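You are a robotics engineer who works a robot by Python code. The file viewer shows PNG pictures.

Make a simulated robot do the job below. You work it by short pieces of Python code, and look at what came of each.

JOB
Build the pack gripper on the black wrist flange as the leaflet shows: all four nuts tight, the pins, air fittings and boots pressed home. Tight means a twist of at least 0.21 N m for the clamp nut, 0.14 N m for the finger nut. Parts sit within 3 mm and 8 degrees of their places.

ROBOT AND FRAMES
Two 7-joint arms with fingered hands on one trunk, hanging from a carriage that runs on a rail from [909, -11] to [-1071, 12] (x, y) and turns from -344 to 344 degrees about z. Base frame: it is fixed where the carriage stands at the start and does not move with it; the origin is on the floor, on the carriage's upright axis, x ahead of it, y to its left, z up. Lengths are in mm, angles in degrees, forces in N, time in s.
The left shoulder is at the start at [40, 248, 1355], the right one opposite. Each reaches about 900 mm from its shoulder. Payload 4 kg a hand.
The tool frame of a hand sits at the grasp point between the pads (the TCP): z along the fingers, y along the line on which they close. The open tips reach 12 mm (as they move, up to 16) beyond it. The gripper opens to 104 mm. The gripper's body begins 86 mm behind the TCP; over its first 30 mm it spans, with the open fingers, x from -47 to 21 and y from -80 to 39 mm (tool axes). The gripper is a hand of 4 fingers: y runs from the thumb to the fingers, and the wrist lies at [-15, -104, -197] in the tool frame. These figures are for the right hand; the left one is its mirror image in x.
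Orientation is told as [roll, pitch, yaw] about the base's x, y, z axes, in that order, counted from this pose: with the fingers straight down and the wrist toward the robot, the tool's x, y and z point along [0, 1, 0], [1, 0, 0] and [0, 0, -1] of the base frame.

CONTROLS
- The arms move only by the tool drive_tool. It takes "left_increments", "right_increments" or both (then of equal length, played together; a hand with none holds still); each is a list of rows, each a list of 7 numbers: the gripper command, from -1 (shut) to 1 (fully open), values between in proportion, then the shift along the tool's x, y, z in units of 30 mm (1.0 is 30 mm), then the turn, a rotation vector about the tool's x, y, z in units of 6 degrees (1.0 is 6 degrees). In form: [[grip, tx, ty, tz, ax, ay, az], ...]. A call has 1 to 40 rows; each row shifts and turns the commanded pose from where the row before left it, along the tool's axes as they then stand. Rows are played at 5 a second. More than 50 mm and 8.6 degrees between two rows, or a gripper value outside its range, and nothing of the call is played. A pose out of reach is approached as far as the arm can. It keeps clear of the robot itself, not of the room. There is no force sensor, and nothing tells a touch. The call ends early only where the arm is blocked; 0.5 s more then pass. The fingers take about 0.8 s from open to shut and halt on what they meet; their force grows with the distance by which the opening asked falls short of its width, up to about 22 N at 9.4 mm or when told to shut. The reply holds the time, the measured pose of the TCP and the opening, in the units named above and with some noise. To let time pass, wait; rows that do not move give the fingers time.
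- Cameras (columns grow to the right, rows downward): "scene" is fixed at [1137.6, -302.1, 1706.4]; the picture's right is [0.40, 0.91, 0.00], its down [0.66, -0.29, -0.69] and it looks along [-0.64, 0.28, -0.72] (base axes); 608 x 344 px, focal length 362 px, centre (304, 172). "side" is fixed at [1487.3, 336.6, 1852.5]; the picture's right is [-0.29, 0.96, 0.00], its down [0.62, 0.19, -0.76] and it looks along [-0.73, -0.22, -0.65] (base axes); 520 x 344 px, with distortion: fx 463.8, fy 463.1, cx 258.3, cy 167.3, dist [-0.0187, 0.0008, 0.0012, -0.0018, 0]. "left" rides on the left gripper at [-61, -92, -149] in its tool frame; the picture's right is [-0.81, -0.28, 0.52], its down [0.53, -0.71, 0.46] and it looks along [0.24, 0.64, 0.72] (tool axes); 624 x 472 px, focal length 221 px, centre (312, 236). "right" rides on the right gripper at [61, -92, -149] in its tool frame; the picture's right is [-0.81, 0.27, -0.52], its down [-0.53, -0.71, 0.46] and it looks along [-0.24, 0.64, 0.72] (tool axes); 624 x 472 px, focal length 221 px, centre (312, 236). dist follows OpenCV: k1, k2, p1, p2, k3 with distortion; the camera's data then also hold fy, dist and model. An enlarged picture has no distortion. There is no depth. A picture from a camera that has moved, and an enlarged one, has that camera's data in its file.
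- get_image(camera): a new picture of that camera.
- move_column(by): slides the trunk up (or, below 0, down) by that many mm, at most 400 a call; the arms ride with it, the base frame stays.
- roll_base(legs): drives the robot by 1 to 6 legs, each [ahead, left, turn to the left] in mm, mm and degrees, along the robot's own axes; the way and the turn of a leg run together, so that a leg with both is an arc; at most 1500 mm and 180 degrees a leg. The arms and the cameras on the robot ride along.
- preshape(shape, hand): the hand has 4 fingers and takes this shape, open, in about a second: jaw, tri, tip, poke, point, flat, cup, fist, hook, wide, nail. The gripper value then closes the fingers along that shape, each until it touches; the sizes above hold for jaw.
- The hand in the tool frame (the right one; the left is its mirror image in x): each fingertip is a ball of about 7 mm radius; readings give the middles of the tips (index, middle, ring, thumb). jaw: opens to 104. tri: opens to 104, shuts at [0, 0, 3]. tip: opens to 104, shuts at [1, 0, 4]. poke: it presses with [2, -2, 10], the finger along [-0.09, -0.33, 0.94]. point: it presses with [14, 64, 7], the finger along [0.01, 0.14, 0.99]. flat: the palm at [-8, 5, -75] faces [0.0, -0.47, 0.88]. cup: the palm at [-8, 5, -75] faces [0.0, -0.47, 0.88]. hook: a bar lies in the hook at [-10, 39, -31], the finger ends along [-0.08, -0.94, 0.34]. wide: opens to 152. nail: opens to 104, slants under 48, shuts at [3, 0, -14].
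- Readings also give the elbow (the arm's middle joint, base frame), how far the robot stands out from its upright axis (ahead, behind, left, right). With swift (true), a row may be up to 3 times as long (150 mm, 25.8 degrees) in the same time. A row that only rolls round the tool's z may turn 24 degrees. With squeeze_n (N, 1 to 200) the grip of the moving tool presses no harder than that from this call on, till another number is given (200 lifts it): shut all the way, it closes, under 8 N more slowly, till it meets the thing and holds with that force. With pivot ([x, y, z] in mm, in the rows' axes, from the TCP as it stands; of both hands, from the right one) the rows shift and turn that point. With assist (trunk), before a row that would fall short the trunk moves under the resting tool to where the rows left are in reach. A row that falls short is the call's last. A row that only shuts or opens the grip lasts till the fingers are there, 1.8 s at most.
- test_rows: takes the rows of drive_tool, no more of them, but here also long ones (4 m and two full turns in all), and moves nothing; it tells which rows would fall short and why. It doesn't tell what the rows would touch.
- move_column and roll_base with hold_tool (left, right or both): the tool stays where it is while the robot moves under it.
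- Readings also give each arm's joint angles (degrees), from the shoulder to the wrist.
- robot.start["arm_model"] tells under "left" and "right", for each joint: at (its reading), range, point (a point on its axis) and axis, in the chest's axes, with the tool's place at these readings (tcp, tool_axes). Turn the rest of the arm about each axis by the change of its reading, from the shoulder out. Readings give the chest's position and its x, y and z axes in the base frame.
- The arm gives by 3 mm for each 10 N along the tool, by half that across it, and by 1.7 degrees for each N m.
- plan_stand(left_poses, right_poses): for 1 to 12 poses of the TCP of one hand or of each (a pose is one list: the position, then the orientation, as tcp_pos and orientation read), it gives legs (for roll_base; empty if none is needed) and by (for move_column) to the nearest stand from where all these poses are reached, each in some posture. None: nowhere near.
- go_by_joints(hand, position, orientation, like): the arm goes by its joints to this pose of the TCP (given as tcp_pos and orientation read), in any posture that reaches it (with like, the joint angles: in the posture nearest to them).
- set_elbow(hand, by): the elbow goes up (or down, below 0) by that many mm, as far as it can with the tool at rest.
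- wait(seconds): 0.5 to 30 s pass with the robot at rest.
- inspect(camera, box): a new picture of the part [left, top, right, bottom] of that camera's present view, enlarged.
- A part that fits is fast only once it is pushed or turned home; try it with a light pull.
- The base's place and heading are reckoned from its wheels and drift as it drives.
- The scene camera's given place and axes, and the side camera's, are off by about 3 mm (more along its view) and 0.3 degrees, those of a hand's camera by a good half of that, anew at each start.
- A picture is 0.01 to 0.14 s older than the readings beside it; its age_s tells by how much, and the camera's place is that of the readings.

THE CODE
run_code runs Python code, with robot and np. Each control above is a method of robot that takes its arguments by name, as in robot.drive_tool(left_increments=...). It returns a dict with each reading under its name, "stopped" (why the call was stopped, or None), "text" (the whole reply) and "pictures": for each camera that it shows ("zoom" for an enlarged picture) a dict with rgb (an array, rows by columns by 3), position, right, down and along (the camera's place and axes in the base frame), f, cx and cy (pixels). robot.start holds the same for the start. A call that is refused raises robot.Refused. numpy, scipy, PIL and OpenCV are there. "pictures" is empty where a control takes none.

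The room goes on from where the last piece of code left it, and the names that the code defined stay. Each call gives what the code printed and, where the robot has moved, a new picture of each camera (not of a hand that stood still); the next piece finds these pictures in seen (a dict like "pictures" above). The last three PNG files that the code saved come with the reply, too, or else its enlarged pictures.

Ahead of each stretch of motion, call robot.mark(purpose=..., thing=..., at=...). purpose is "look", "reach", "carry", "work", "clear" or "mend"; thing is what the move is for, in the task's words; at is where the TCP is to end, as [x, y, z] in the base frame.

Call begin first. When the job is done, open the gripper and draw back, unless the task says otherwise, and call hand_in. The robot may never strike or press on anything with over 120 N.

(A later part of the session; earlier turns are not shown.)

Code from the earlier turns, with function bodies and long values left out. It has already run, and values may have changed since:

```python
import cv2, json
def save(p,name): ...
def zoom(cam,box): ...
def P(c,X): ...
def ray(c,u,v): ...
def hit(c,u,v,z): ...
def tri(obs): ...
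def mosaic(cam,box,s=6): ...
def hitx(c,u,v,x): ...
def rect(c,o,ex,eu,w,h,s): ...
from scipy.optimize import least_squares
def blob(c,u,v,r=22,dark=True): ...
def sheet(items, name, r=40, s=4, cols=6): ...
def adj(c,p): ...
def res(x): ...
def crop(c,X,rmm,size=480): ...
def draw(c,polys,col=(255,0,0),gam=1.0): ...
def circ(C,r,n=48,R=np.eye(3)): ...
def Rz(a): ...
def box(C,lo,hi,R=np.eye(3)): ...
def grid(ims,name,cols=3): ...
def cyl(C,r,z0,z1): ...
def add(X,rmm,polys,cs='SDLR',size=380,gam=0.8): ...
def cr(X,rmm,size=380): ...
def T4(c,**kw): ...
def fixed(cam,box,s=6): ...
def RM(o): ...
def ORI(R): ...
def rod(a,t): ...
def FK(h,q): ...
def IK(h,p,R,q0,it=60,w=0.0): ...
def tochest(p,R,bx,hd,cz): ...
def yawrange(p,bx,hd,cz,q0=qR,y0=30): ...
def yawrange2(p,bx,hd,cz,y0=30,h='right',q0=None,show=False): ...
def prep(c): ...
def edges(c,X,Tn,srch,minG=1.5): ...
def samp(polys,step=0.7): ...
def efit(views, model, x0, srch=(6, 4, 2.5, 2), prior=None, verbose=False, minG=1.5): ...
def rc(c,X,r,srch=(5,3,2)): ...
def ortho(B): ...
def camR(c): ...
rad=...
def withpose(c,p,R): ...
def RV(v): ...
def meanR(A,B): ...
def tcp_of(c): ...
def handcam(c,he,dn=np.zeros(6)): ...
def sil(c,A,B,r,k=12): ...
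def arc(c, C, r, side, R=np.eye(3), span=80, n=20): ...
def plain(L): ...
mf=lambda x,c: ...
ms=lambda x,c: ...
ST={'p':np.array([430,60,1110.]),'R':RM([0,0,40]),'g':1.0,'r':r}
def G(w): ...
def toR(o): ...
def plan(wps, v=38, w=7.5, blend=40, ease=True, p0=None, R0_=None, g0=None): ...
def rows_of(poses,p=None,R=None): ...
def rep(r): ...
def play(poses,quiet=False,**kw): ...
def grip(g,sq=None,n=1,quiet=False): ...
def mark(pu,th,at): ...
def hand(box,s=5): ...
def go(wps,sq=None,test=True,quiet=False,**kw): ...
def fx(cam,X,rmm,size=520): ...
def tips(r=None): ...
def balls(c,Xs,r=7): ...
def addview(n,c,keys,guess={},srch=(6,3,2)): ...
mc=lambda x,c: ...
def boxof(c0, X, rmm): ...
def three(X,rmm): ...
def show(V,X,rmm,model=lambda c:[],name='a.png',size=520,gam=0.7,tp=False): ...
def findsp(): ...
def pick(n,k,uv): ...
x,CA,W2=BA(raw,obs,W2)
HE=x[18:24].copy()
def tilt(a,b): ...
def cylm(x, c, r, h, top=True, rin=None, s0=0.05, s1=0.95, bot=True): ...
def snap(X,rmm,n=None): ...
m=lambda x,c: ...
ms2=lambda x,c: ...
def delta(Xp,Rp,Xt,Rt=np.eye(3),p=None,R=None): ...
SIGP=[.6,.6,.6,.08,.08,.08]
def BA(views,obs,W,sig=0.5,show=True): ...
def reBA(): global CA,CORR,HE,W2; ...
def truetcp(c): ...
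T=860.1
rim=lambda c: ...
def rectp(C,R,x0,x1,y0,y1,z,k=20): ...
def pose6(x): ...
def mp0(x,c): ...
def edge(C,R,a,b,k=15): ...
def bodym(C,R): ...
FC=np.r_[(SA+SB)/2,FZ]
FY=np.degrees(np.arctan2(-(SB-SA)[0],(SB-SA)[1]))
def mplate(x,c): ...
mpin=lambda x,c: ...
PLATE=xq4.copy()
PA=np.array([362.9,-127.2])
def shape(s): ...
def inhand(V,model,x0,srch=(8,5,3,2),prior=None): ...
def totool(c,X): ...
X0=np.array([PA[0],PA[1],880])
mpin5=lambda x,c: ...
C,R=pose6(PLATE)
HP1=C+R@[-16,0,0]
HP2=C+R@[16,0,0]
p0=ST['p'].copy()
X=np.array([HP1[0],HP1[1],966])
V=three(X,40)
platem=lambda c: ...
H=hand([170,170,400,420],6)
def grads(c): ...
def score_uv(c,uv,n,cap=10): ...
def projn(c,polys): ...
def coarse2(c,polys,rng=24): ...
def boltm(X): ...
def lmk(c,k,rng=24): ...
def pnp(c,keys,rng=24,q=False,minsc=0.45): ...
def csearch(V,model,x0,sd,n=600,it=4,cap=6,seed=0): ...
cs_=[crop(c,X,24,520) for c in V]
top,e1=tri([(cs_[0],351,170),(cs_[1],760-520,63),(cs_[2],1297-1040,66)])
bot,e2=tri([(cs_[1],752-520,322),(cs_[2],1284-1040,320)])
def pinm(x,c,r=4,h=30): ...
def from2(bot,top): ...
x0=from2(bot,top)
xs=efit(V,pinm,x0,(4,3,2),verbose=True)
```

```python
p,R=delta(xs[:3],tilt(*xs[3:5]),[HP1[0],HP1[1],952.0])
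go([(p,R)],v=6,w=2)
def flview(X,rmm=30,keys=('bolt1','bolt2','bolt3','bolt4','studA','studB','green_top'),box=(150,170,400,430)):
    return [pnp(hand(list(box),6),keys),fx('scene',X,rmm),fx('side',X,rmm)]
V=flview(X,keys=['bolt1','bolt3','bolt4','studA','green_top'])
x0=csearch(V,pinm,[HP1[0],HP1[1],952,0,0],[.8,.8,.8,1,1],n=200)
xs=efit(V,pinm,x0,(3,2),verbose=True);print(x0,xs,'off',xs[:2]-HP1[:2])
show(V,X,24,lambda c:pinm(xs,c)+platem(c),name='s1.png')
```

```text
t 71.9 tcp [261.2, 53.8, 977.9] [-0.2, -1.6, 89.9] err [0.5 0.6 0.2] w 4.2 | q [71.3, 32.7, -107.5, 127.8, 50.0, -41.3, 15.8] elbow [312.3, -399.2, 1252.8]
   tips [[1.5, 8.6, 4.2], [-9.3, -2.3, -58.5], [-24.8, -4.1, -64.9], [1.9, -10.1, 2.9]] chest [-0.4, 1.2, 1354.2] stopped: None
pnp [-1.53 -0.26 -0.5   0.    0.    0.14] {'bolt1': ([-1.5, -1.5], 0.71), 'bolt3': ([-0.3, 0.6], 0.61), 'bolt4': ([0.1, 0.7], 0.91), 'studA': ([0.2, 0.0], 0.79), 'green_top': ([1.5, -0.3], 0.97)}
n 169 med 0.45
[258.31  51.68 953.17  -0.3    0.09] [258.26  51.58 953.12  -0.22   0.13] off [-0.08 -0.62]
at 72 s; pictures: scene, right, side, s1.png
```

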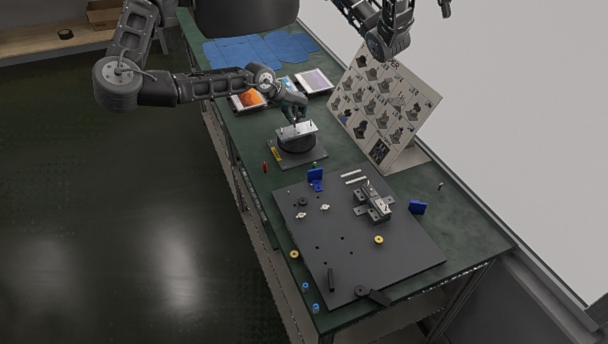

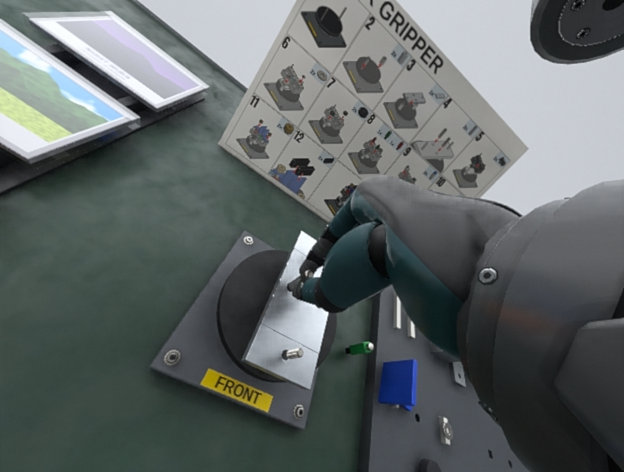

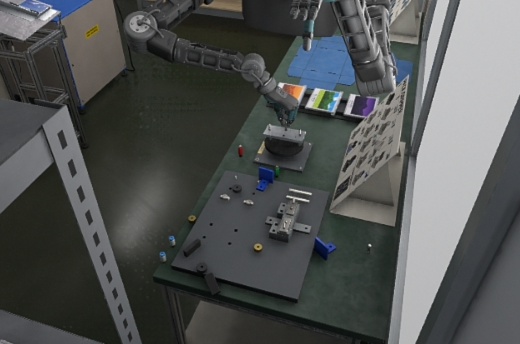

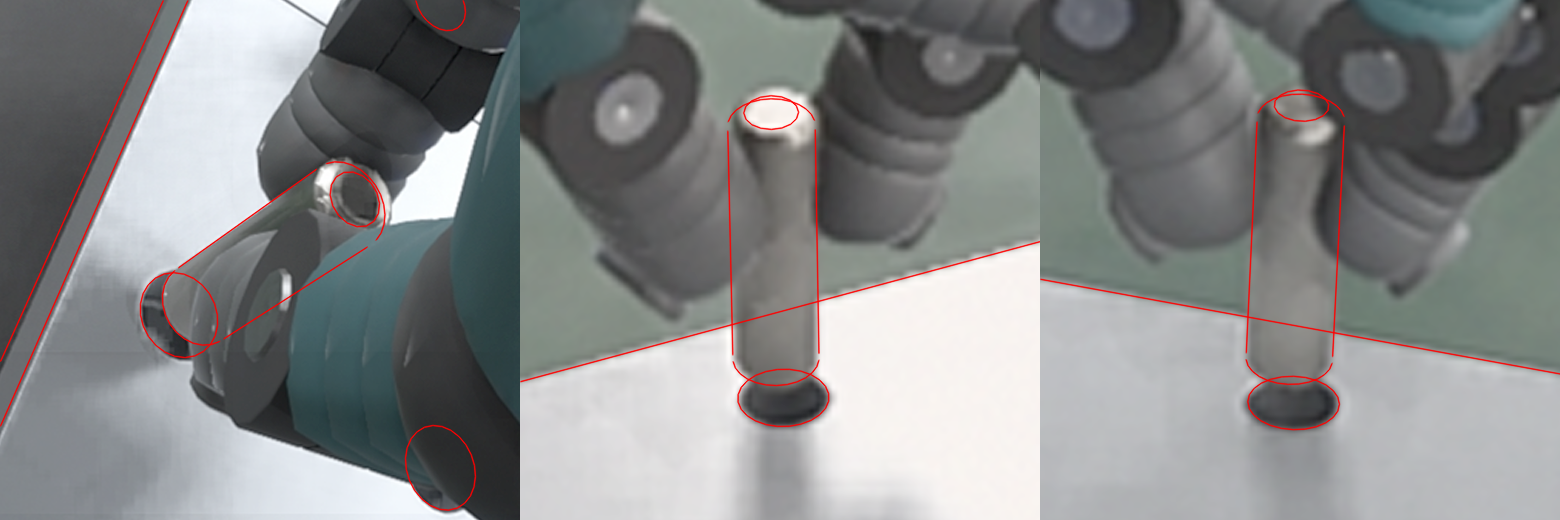

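```python
mark('work','first pin',[HP1[0],HP1[1],967])
p,R=delta(xs[:3],tilt(*xs[3:5]),[HP1[0],HP1[1],xs[2]])
go([(p-[0,0,1.5],R),(p-[0,0,10.5],R)],v=3,w=2)
def chk(x0,px=None,name='s1.png',keys=('bolt1','bolt3','bolt4','studA','green_top')):
    Xc=np.array([x0[0],x0[1],962]); V=flview(Xc,85,keys=keys)
    pl=efit(V[1:],mplate,PLATE if px is None else px,(6,4,2),verbose=True)
    mm=lambda x,c:sil(c,np.array(x[:3])+tilt(x[3],x[4])[:,2]*9,np.array(x[:3])+tilt(x[3],x[4])[:,2]*28,4,18)+pinm(x,c)[2:4]
    x1=csearch(V,mm,x0,[.6,.6,2,1.5,1.5],n=250); x1=efit(V,mm,x1,(3,2),verbose=True)
    print('plate',pl,'pin',x1,'top',x1[:3]+30*tilt(*x1[3:])[:,2])
    show(V,Xc,26,lambda c:mm(x1,c)+mplate(pl,c),name=name); return x1,pl,V
x1,pl,V=chk([HP1[0],HP1[1],944,0,0],name='s2.png')
```

```text
t 73.1 tcp [260.8, 54.5, 970.5] [-0.5, -2.3, 90.0] err [0.1 0.7 3.3] w 4.3 | q [70.2, 32.4, -107.7, 126.8, 48.5, -40.3, 15.6] elbow [309.0, -398.4, 1246.7]
   tips [[1.5, 8.6, 4.2], [-9.3, -2.3, -58.5], [-24.8, -4.1, -64.9], [1.0, -10.2, 2.8]] chest [-0.3, 1.1, 1354.3] stopped: None
pnp [ 0.24 -0.22 -0.27 -0.06 -0.01  0.12] {'bolt1': ([-2.1, -1.4], 0.69), 'bolt3': ([-0.3, 0.6], 0.6), 'bolt4': ([-0.1, 1.4], 0.94), 'studA': ([0.4, -0.2], 0.83), 'green_top': ([1.1, -0.0], 0.97)}
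n 407 med 0.24
n 135 med 0.65
plate [273.53  52.07 950.68  -0.08  -5.99  -0.6 ] pin [258.76  51.21 943.57  -8.21   2.36] top [259.99  55.49 973.23]
at 73 s; pictures: scene, right, side, s2.png
```

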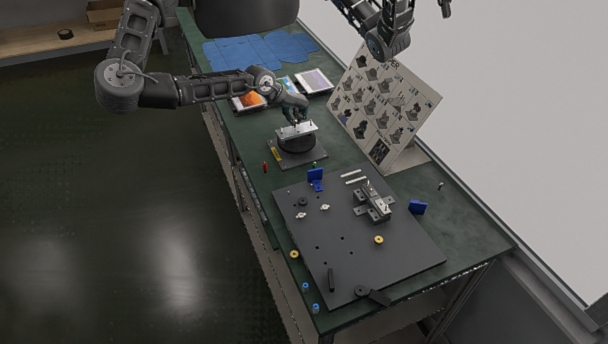

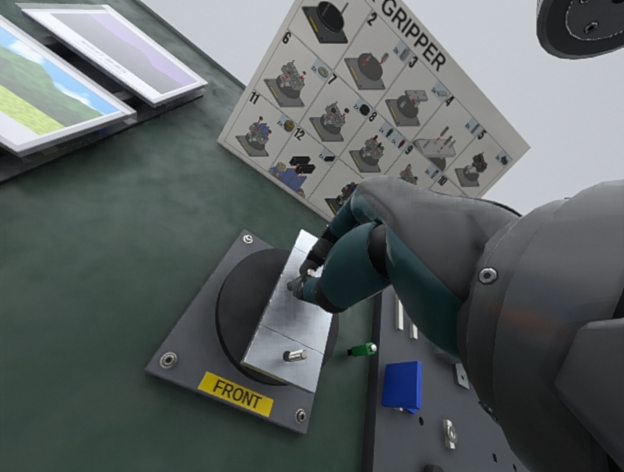

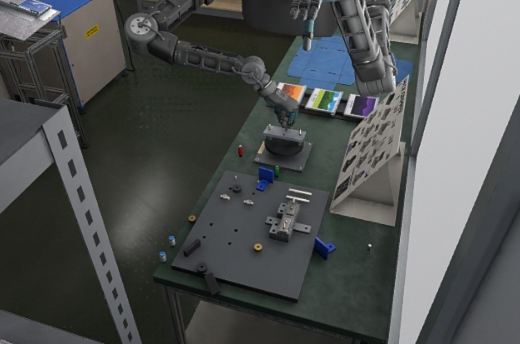

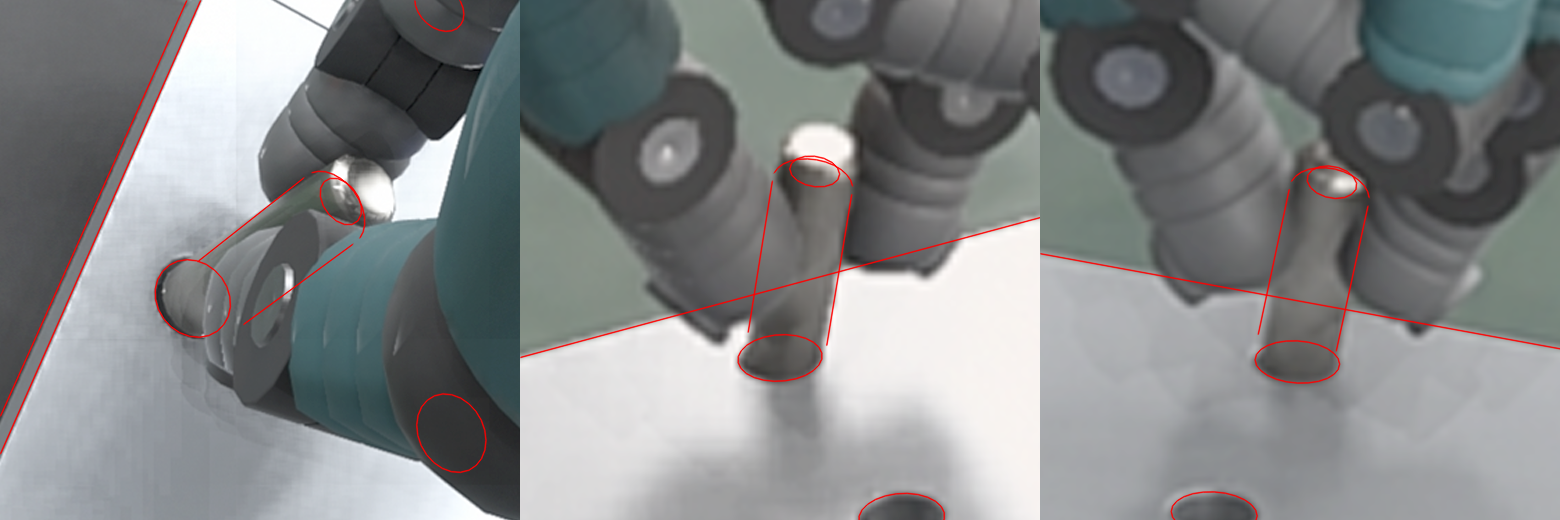

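```python
Xc=np.array([HP1[0],HP1[1],962]);cs_=[crop(c,Xc,26,520) for c in V]
top,e1=tri([(cs_[0],366,187),(cs_[1],818-520,144),(cs_[2],1330-1040,160)]);print(top,e1)
C,R=pose6(pl);hole=C+R@[-16,0,0];print(hole)
def ptop(x,c,r=4,h=30,lo=24):
    R=tilt(x[3],x[4]);Tp=np.array(x[:3]);a=R[:,2]
    return sil(c,Tp-a*lo,Tp-a*2,r,18)+[circ(Tp,2.5,16,R),arc(c,Tp-a*1.4,r,-1,R,n=12)]
x0=from2(hole,top);x0[:3]=top
xt=efit(V,ptop,x0,(4,3,2),verbose=True);print(xt,'bottom',xt[:3]-30*tilt(*xt[3:])[:,2], 'in plate',R.T@(xt[:3]-30*tilt(*xt[3:])[:,2]-C))
show(V,Xc,22,lambda c:ptop(xt,c)+mplate(pl,c),name='s1.png')
print(truetcp(V[0])[0],ST['p'])
```

```text
[260.61  55.65 976.75] [0.28 0.22 0.47]
[257.62  52.24 949.01]
n 126 med 0.52
[260.81  55.91 977.27  -7.55   5.46] bottom [257.96  51.97 947.67] in plate [-15.8   -0.26  -1.37]
[260.91  55.07 970.08] [260.74  53.77 967.2 ]
at 73 s; pictures: s1.png
```

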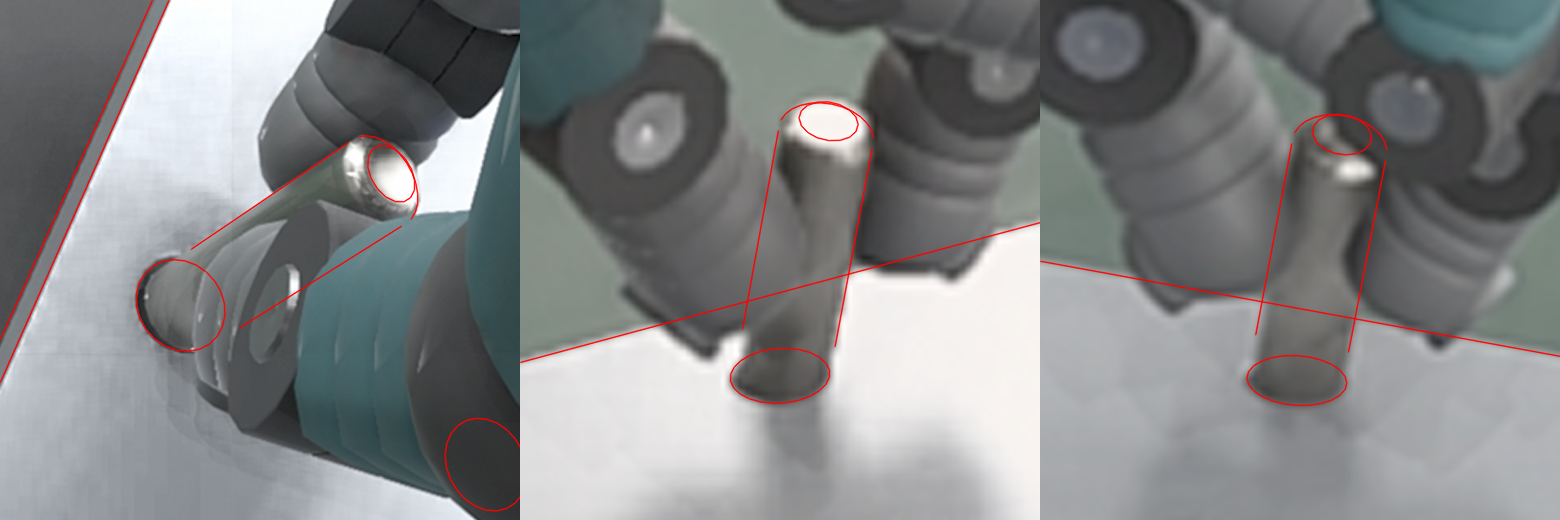

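```python
mark('mend','first pin',ST['p']+[0,0,8])
go([(ST['p']+[0,0,8],)],v=4)
def chk(x0,px=None,name='s1.png',keys=('bolt1','bolt3','bolt4','studA','green_top'),hx=-16,lo=24,sd=[1,1,1,2,2]):
    Xc=np.array([x0[0],x0[1],964]); V=flview(Xc,85,keys=keys)
    pl=efit(V[1:],mplate,PLATE if px is None else px,(8,6,4,2),verbose=True)
    mm=lambda x,c:ptop(x,c,lo=lo)
    x1=csearch(V,mm,x0,sd,n=400); x1=efit(V,mm,x1,(3,2),verbose=True)
    C,R=pose6(pl);B=x1[:3]-30*tilt(*x1[3:])[:,2]
    print('plate',pl,'\npin top',x1,'bottom',B,'in plate',R.T@(B-C)-[hx,0,0],'tcp',truetcp(V[0])[0],'cmd',ST['p'])
    show(V,Xc,24,lambda c:mm(x1,c)+mplate(pl,c),name=name); return x1,pl,V
x1,pl,V=chk([259.5,53.5,982.5,-4,3],name='s2.png',lo=28,sd=[1.5,1.5,1,3,3])
```

```text
t 74.5 tcp [262.5, 54.9, 973.6] [-0.4, -2.2, 89.9] err [ 1.8  1.1 -1.6] w 4.2 | q [70.6, 32.7, -107.5, 127.3, 49.1, -40.7, 15.6] elbow [309.3, -399.0, 1249.5]
   tips [[1.5, 8.6, 4.2], [-9.3, -2.3, -58.5], [-24.8, -4.1, -64.9], [1.0, -10.2, 2.8]] chest [-0.5, 1.1, 1354.2] stopped: None
pnp [-1.32 -0.66 -0.03 -0.06  0.01  0.15] {'bolt1': ([-1.4, -1.0], 0.72), 'bolt3': ([-0.6, 0.7], 0.6), 'bolt4': ([0.1, 0.9], 0.91), 'studA': ([0.4, -0.2], 0.83), 'green_top': ([1.9, -0.3], 0.95)}
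n 416 med 0.25
n 144 med 0.35
plate [274.85  52.01 950.21  -0.06   2.49  -0.57] 
pin top [260.12  54.74 980.15  -5.27   2.13] bottom [259.    51.98 950.3 ] in plate [ 0.16 -0.19 -0.6 ] tcp [260.57  54.11 973.93] cmd [260.74  53.77 975.2 ]
at 74 s; pictures: scene, right, side, s2.png
```

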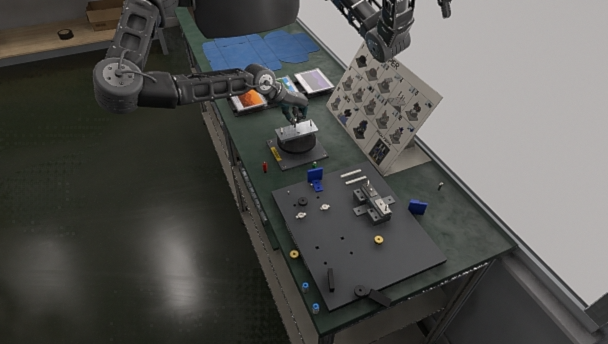

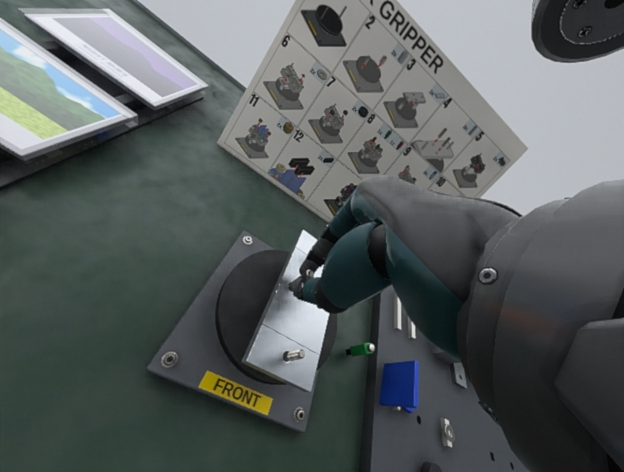

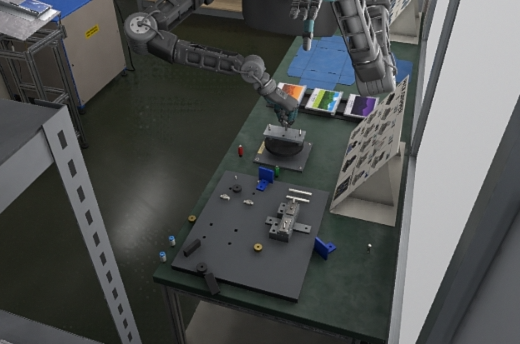

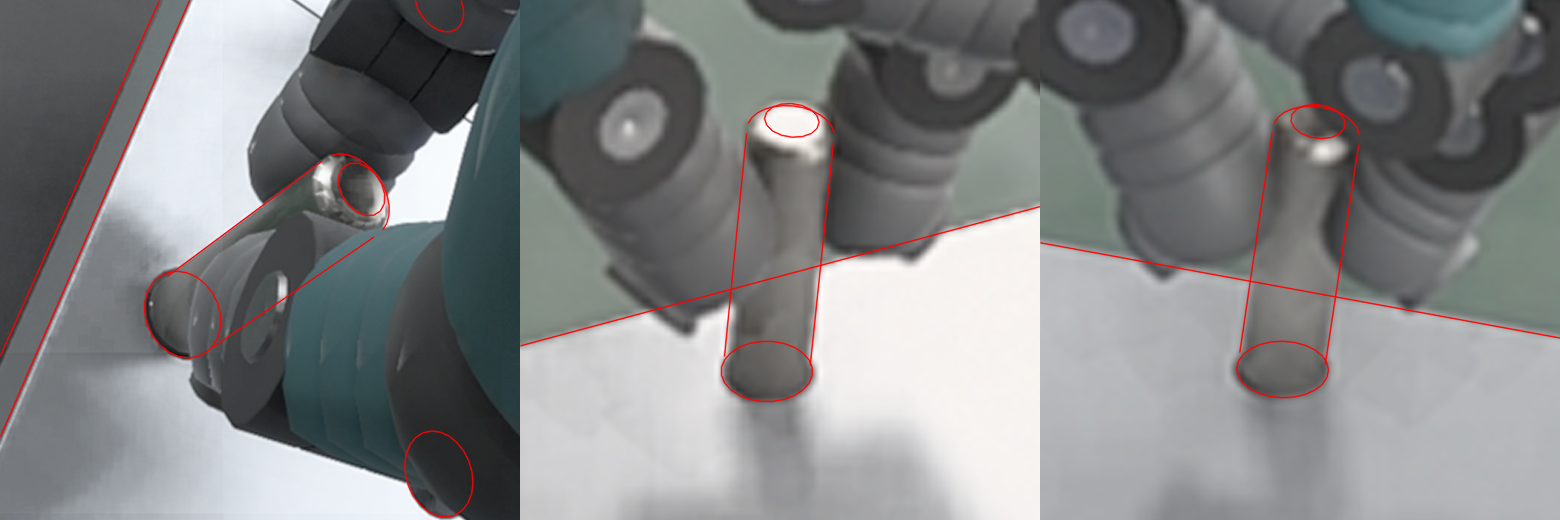

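```python
mark('work','first pin',[HP1[0],HP1[1],966])
B=x1[:3]-30*tilt(*x1[3:])[:,2]
p,R=delta(B,tilt(*x1[3:]),[258.0,52.1,947.0],tilt(1.5,-4.5))
ST['g']=-1
go([(p,R)],v=1.5,w=2.5,sq=16)
x1,pl,V=chk([255.6,51.3,978,1.5,-4.5],px=np.r_[PLATE[:3],0,-3,FY],name='s1.png',lo=26,sd=[1.5,1.5,1,3,3])
```

```text
t 76.0 tcp [256.5, 50.8, 973.1] [-7.1, -8.8, 90.6] err [-0.3 -0.1  1.1] w 3.8 | q [63.8, 38.1, -106.6, 131.3, 32.4, -37.5, 18.0] elbow [280.8, -424.6, 1226.1]
   tips [[1.0, 7.7, 3.3], [-9.3, -2.3, -58.5], [-24.8, -4.1, -64.9], [0.5, -8.8, 2.9]] chest [-0.5, 1.0, 1354.2] stopped: None
pnp [-0.75  0.15 -0.19 -0.11 -0.02  0.1 ] {'bolt1': ([-2.1, -2.8], 0.72), 'bolt3': ([-0.3, 0.5], 0.56), 'bolt4': ([-0.3, 1.3], 0.92), 'studA': ([0.5, -0.4], 0.72), 'green_top': ([1.3, -0.0], 0.96)}
n 414 med 0.22
n 138 med 0.55
plate [273.88  52.06 949.95  -0.05  -1.25  -0.78] 
pin top [254.66  50.34 978.45   3.62  -6.87] bottom [258.24  52.23 948.72] in plate [ 0.34 -0.04 -0.88] tcp [256.11  50.89 972.47] cmd [256.85  50.94 971.97]
at 76 s; pictures: scene, right, side, s1.png
```

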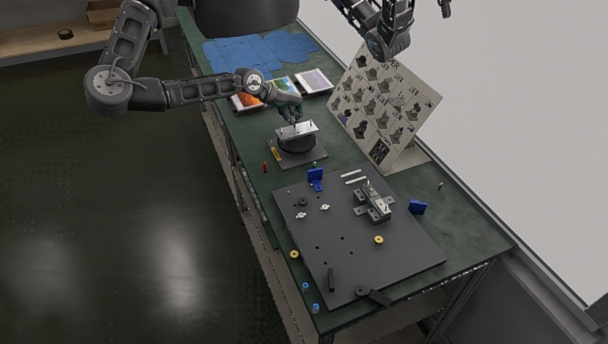

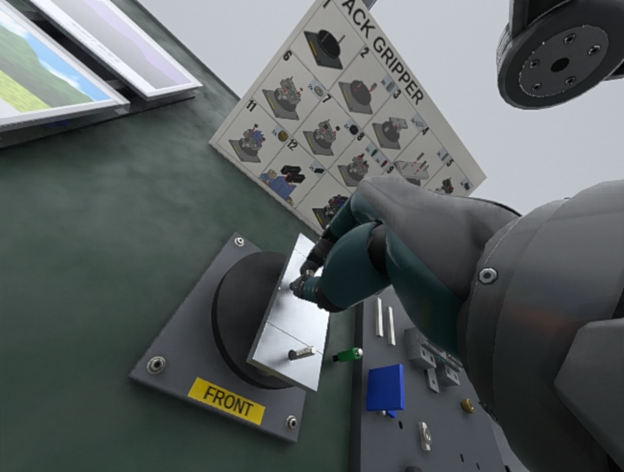

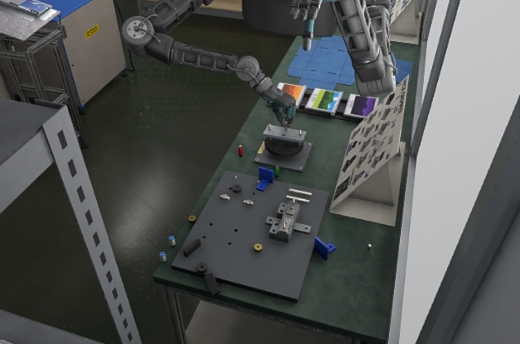

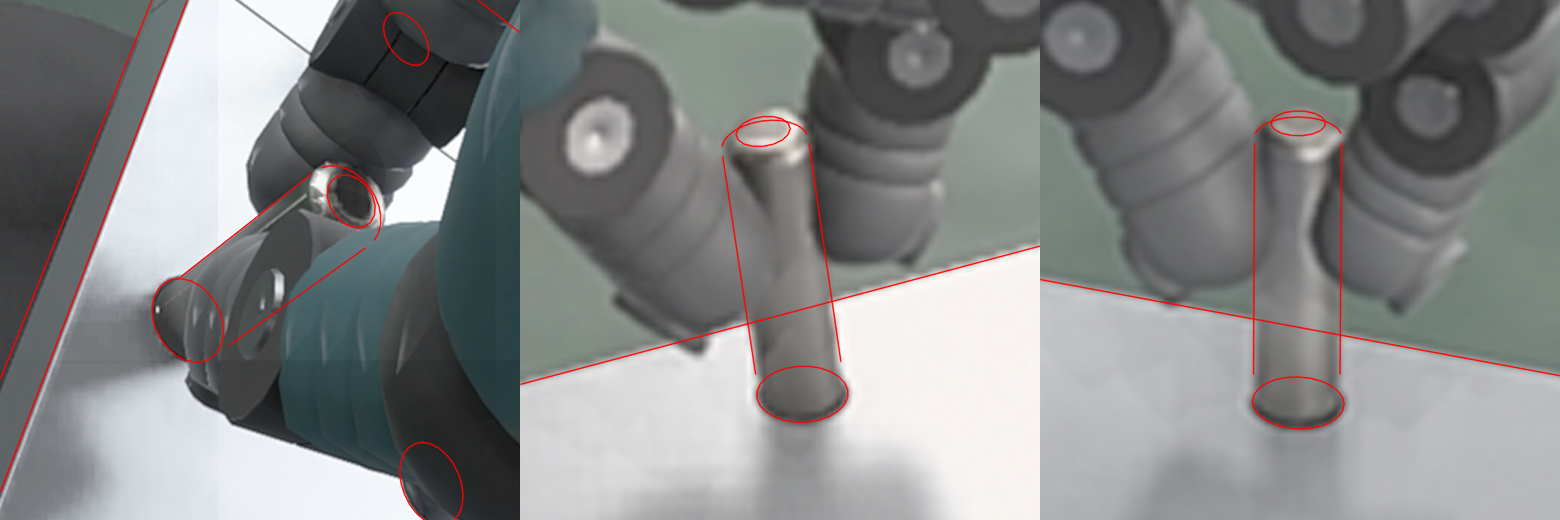

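```python
go([(ST['p']+[-0.3,0,-4.5],)],v=1.5)
x1,pl,V=chk([255.2,51.8,976,1,-6],px=np.r_[PLATE[:3],0,-5,FY],name='s2.png',lo=24,sd=[1.5,1.5,2,3,3])
```

```text
t 77.3 tcp [257.1, 52.3, 968.6] [-7.1, -8.9, 90.7] err [0.6 1.4 1.1] w 4.9 | q [63.3, 38.0, -106.7, 131.0, 32.1, -37.2, 17.9] elbow [281.4, -426.9, 1222.7]
   tips [[1.0, 7.7, 3.3], [-9.3, -2.3, -58.5], [-24.8, -4.1, -64.9], [0.6, -8.5, 2.1]] chest [-0.4, 1.0, 1354.2] stopped: None
pnp [-1.01 -0.39  0.31 -0.07  0.01  0.04] {'bolt1': ([-2.2, -2.9], 0.71), 'bolt3': ([-0.5, 0.3], 0.55), 'bolt4': ([-0.2, 0.9], 0.92), 'studA': ([0.6, -0.2], 0.76), 'green_top': ([1.4, 0.1], 0.96)}
n 411 med 0.24
n 138 med 0.42
plate [273.5   52.06 950.54  -0.1   -5.42  -0.62] 
pin top [254.45  52.06 977.52  -0.18  -6.55] bottom [257.87  51.97 947.72] in plate [ 0.18 -0.27 -1.33] tcp [255.38  51.61 969.8 ] cmd [256.55  50.94 967.47]
at 77 s; pictures: scene, side, s2.png
```

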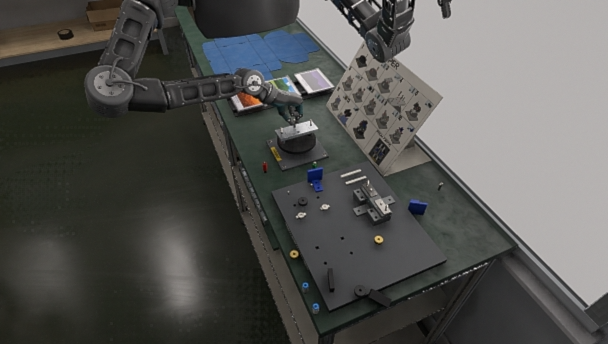

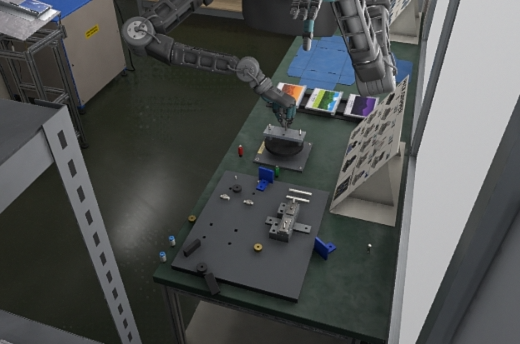

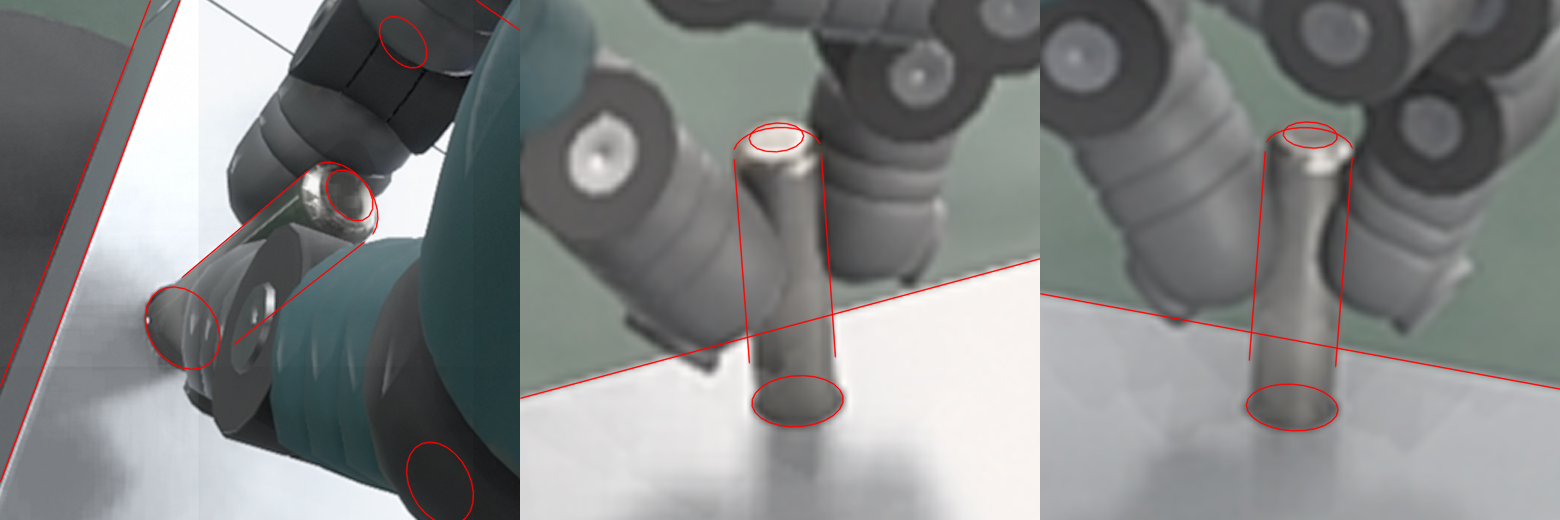

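```python
go([(ST['p']+[0.3,-1.0,-4.5],)],v=1.5,sq=200)
x1,pl,V=chk([254.8,52,975,0,-6],px=np.r_[PLATE[:3],0,-5.5,FY],name='s1.png',lo=22,sd=[1.5,1.5,2.5,3,3])
```

```text
t 78.8 tcp [256.9, 52.0, 967.9] [-7.1, -9.0, 90.8] err [0.1 2.1 4.9] w 3.6 | q [63.0, 38.2, -106.8, 130.7, 31.8, -36.8, 17.7] elbow [278.0, -425.1, 1225.6]
   tips [[1.4, 7.3, 4.4], [-9.3, -2.3, -58.5], [-24.8, -4.1, -64.9], [0.6, -8.5, 2.1]] chest [-0.4, 1.1, 1354.2] stopped: None
pnp [-0.83 -0.88 -0.73 -0.05 -0.    0.05] {'bolt1': ([-2.5, -3.1], 0.71), 'bolt3': ([-0.3, 0.3], 0.52), 'bolt4': ([-0.3, 1.2], 0.9), 'studA': ([0.4, -0.1], 0.84), 'green_top': ([1.0, 0.0], 0.96)}
n 407 med 0.23
n 131 med 0.53
plate [273.55  52.06 950.88  -0.1   -7.69  -0.61] 
pin top [254.2   50.91 974.51   1.97  -7.84] bottom [258.29  51.94 944.81] in plate [ 0.07 -0.29 -3.97] tcp [255.42  51.23 967.33] cmd [256.85  49.94 962.97]
at 79 s; pictures: scene, side, s1.png
```

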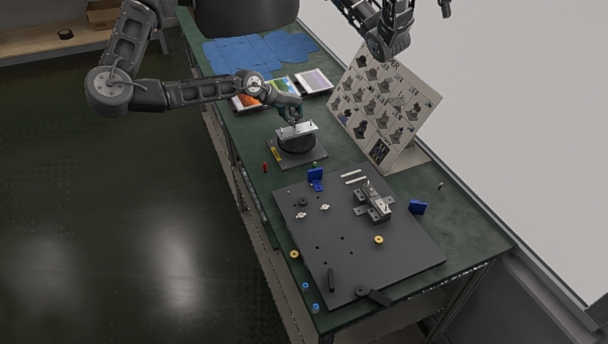

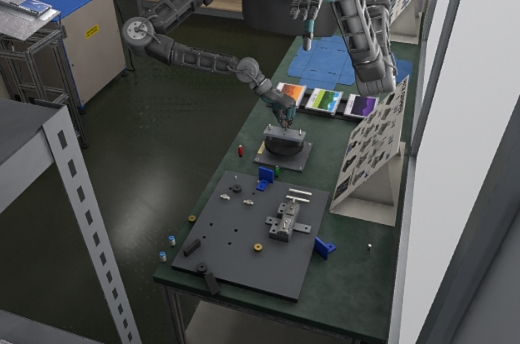

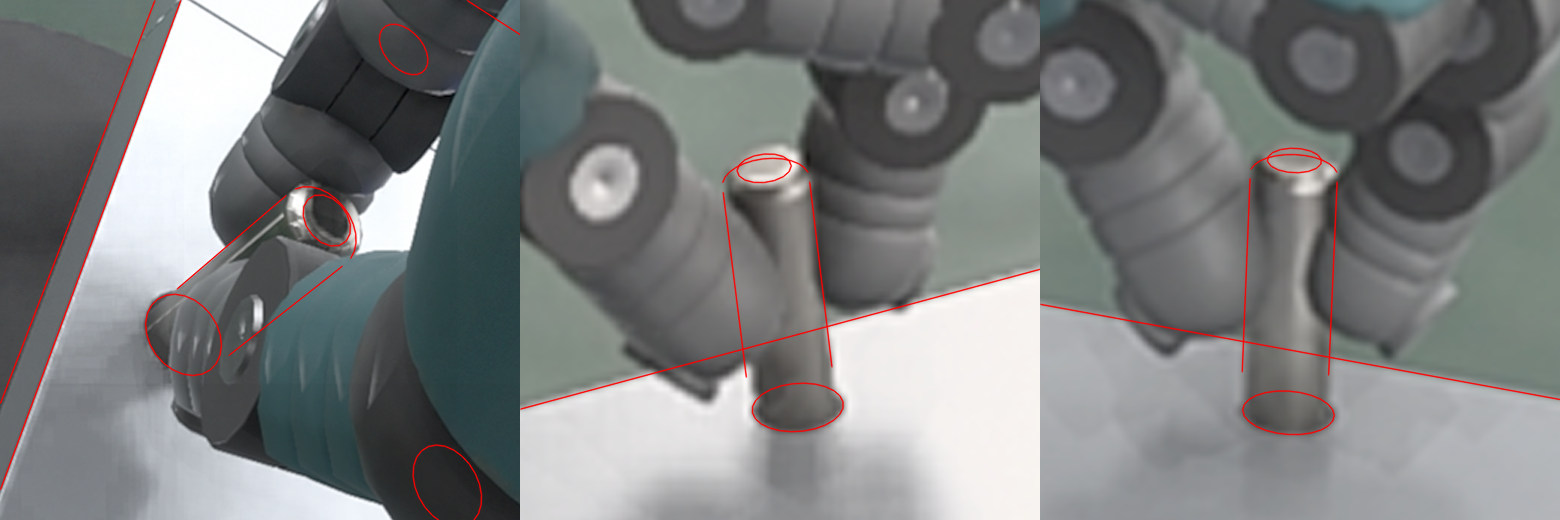

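```python
go([(ST['p']+[0.7,0.3,-5.0],)],v=1.5)
x1,pl,V=chk([254.6,51.5,971.5,1,-7.7],px=pl,name='s2.png',lo=20,sd=[1,1,2,2,2])
```

```text
t 80.0 tcp [256.9, 52.2, 963.4] [-7.1, -9.2, 90.8] err [-0.6  2.   5.4] w 4.2 | q [62.6, 38.1, -106.9, 130.2, 31.4, -36.4, 17.5] elbow [280.7, -426.5, 1218.8]
   tips [[1.2, 8.2, 3.5], [-9.3, -2.3, -58.5], [-24.8, -4.1, -64.9], [-0.1, -8.2, 2.1]] chest [-0.4, 1.0, 1354.3] stopped: None
pnp [-0.48 -0.25 -0.47 -0.12 -0.02  0.04] {'bolt1': ([-2.4, -3.2], 0.7), 'bolt3': ([-0.2, 0.4], 0.56), 'bolt4': ([-0.4, 1.3], 0.92), 'studA': ([0.4, -0.4], 0.82), 'green_top': ([1.1, 0.2], 0.95)}
n 403 med 0.23
n 124 med 0.56
plate [273.55  52.05 951.05  -0.09  -8.17  -0.61] 
pin top [254.44  51.83 971.83  -4.53  -5.85] bottom [257.49  49.47 942.08] in plate [-1.15 -2.76 -6.6 ] tcp [255.81  51.25 963.5 ] cmd [257.55  50.24 957.97]
at 80 s; pictures: scene, right, side, s2.png
```

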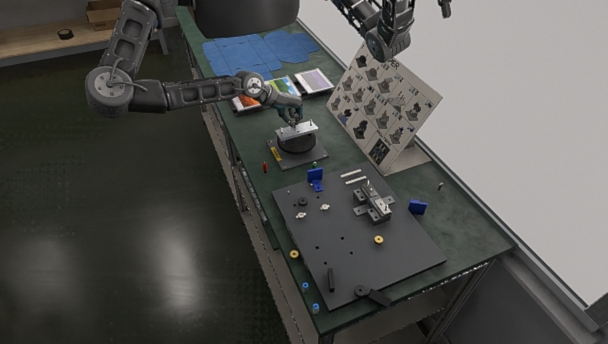

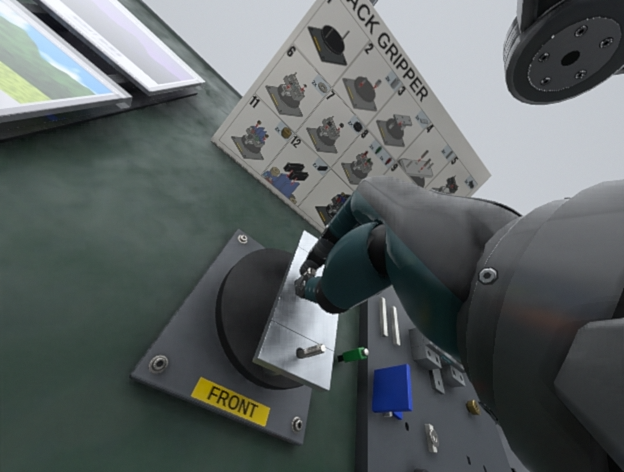

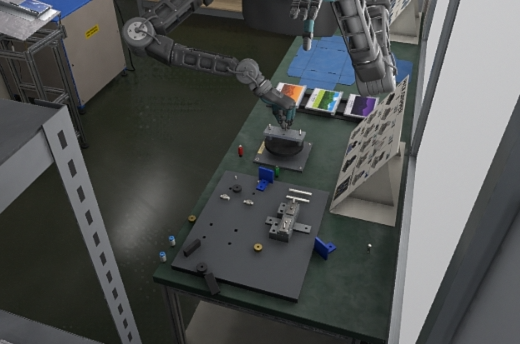

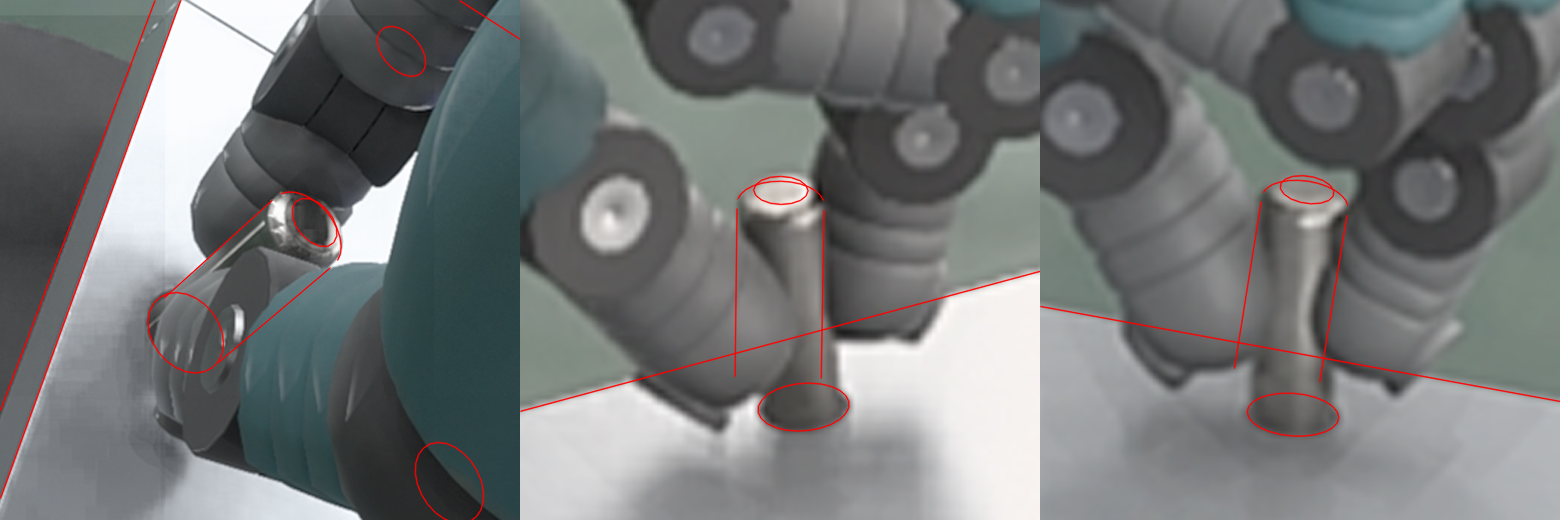

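```python
go([(ST['p']+[0.3,0.0,-3.0],)],v=1.5)
def depthfit(V,pl,hx,d0=7):
    C,R=pose6(pl)
    def mm(x,c):
        Hc=C+R@[hx,0,0]; Tp=C+R@[hx+x[0],x[1],30-x[2]]; y=from2(Hc,Tp);y[:3]=Tp; return ptop(y,c,lo=16)
    x=csearch(V,mm,[0,0,d0],[.5,.5,1.5],n=250); x=efit(V,mm,x,(3,2),verbose=True); print('top offset, depth',x)
    return x,mm
def pinchk(hx,px,name,d0=7,keys=('bolt1','bolt3','bolt4','studA','green_top')):
    Xc=np.array([FC[0]+hx,FC[1],964]); V=flview(Xc,85,keys=keys)
    pl=efit(V[1:],mplate,px,(8,6,4,2),verbose=True);print('plate',pl,'tcp',truetcp(V[0])[0],'cmd',ST['p'])
    x,mm=depthfit(V,pl,hx,d0); show(V,Xc,24,lambda c:mm(x,c)+mplate(pl,c),name=name); return x,pl,V
x0,mm=depthfit(V,pl,-16)
xd,pl,V=pinchk(-16,pl,'s1.png')
```

```text
t 80.8 tcp [256.9, 50.5, 963.4] [-7.1, -9.2, 90.9] err [-0.9  0.3  8.4] w 4.3 | q [62.5, 38.1, -106.9, 130.1, 31.3, -36.2, 17.4] elbow [278.7, -425.1, 1221.0]
   tips [[1.2, 8.2, 3.5], [-9.3, -2.3, -58.5], [-24.8, -4.1, -64.9], [-0.1, -8.2, 2.1]] chest [-0.2, 1.0, 1354.3] stopped: None
n 130 med 0.8
top offset, depth [-0.24 -1.05  7.08]
pnp [-0.32  0.11 -0.61 -0.07 -0.01  0.01] {'bolt1': ([-2.6, -3.2], 0.69), 'bolt3': ([-0.2, 0.2], 0.55), 'bolt4': ([-0.3, 1.4], 0.91), 'studA': ([0.4, -0.3], 0.82), 'green_top': ([0.9, 0.3], 0.96)}
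n 407 med 0.23
plate [273.51  52.07 951.03  -0.09  -8.3   -0.61] tcp [256.18  51.38 962.86] cmd [257.85  50.24 954.97]
n 128 med 0.86
top offset, depth [ 0.07 -0.89  7.14]
at 81 s; pictures: scene, side, s1.png
```

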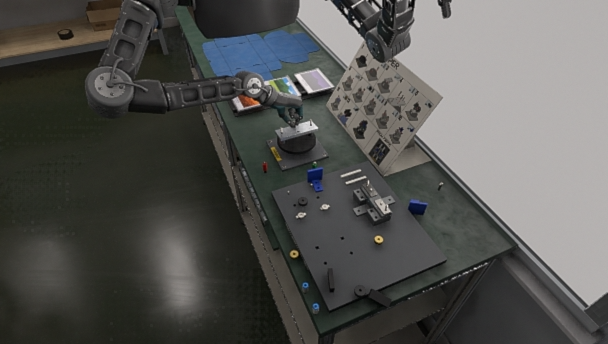

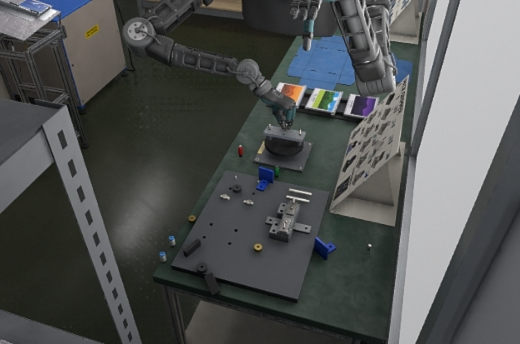

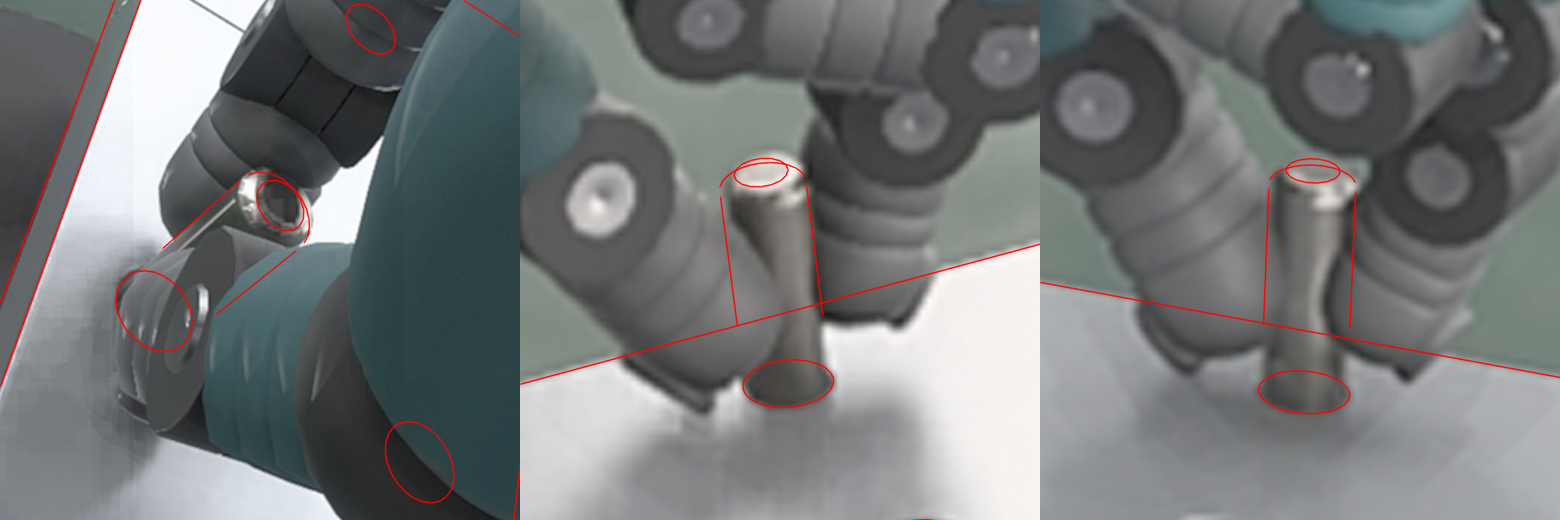

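```python
pt,Rt=truetcp(V[0]);C,R=pose6(pl)
p,R2_=delta(C,RV([pl[3],pl[4],0]),[FC[0],52.05,949.85],np.eye(3),p=pt+[0.5,-0.5,0.8],R=ST['R']);print(p)
go([(p,R2_),(p+[0.3,0,3],R2_)],v=3,w=3,blend=0)
xd,pl,V=pinchk(-16,np.r_[PLATE[:3],0,2,FY],'s2.png')
```

```text
[259.53  50.84 964.78]
t 82.2 tcp [260.8, 51.5, 967.2] [1.4, -8.8, 89.5] err [ 1.   0.7 -0.6] w 3.8 | q [69.9, 36.6, -110.3, 127.0, 47.4, -30.4, 14.6] elbow [298.0, -418.4, 1248.6]
   tips [[0.5, 7.5, 4.8], [-9.3, -2.3, -58.5], [-24.8, -4.1, -64.9], [1.3, -9.5, 1.6]] chest [0.3, -0.4, 1353.6] stopped: None
pnp [-1.13 -0.76  0.24 -0.14 -0.07  0.08] {'bolt3': ([-0.4, 0.1], 0.63), 'bolt4': ([-0.0, 0.8], 0.92), 'studA': ([0.0, -0.2], 0.83), 'green_top': ([0.4, -0.6], 0.95)}
n 411 med 0.23
plate [273.55  51.75 949.91  -0.05   0.56  -0.63] tcp [258.72  51.23 966.41] cmd [259.83  50.84 967.78]
n 124 med 0.64
top offset, depth [ 0.53 -0.64  6.47]
at 82 s; pictures: scene, right, side, s2.png
```

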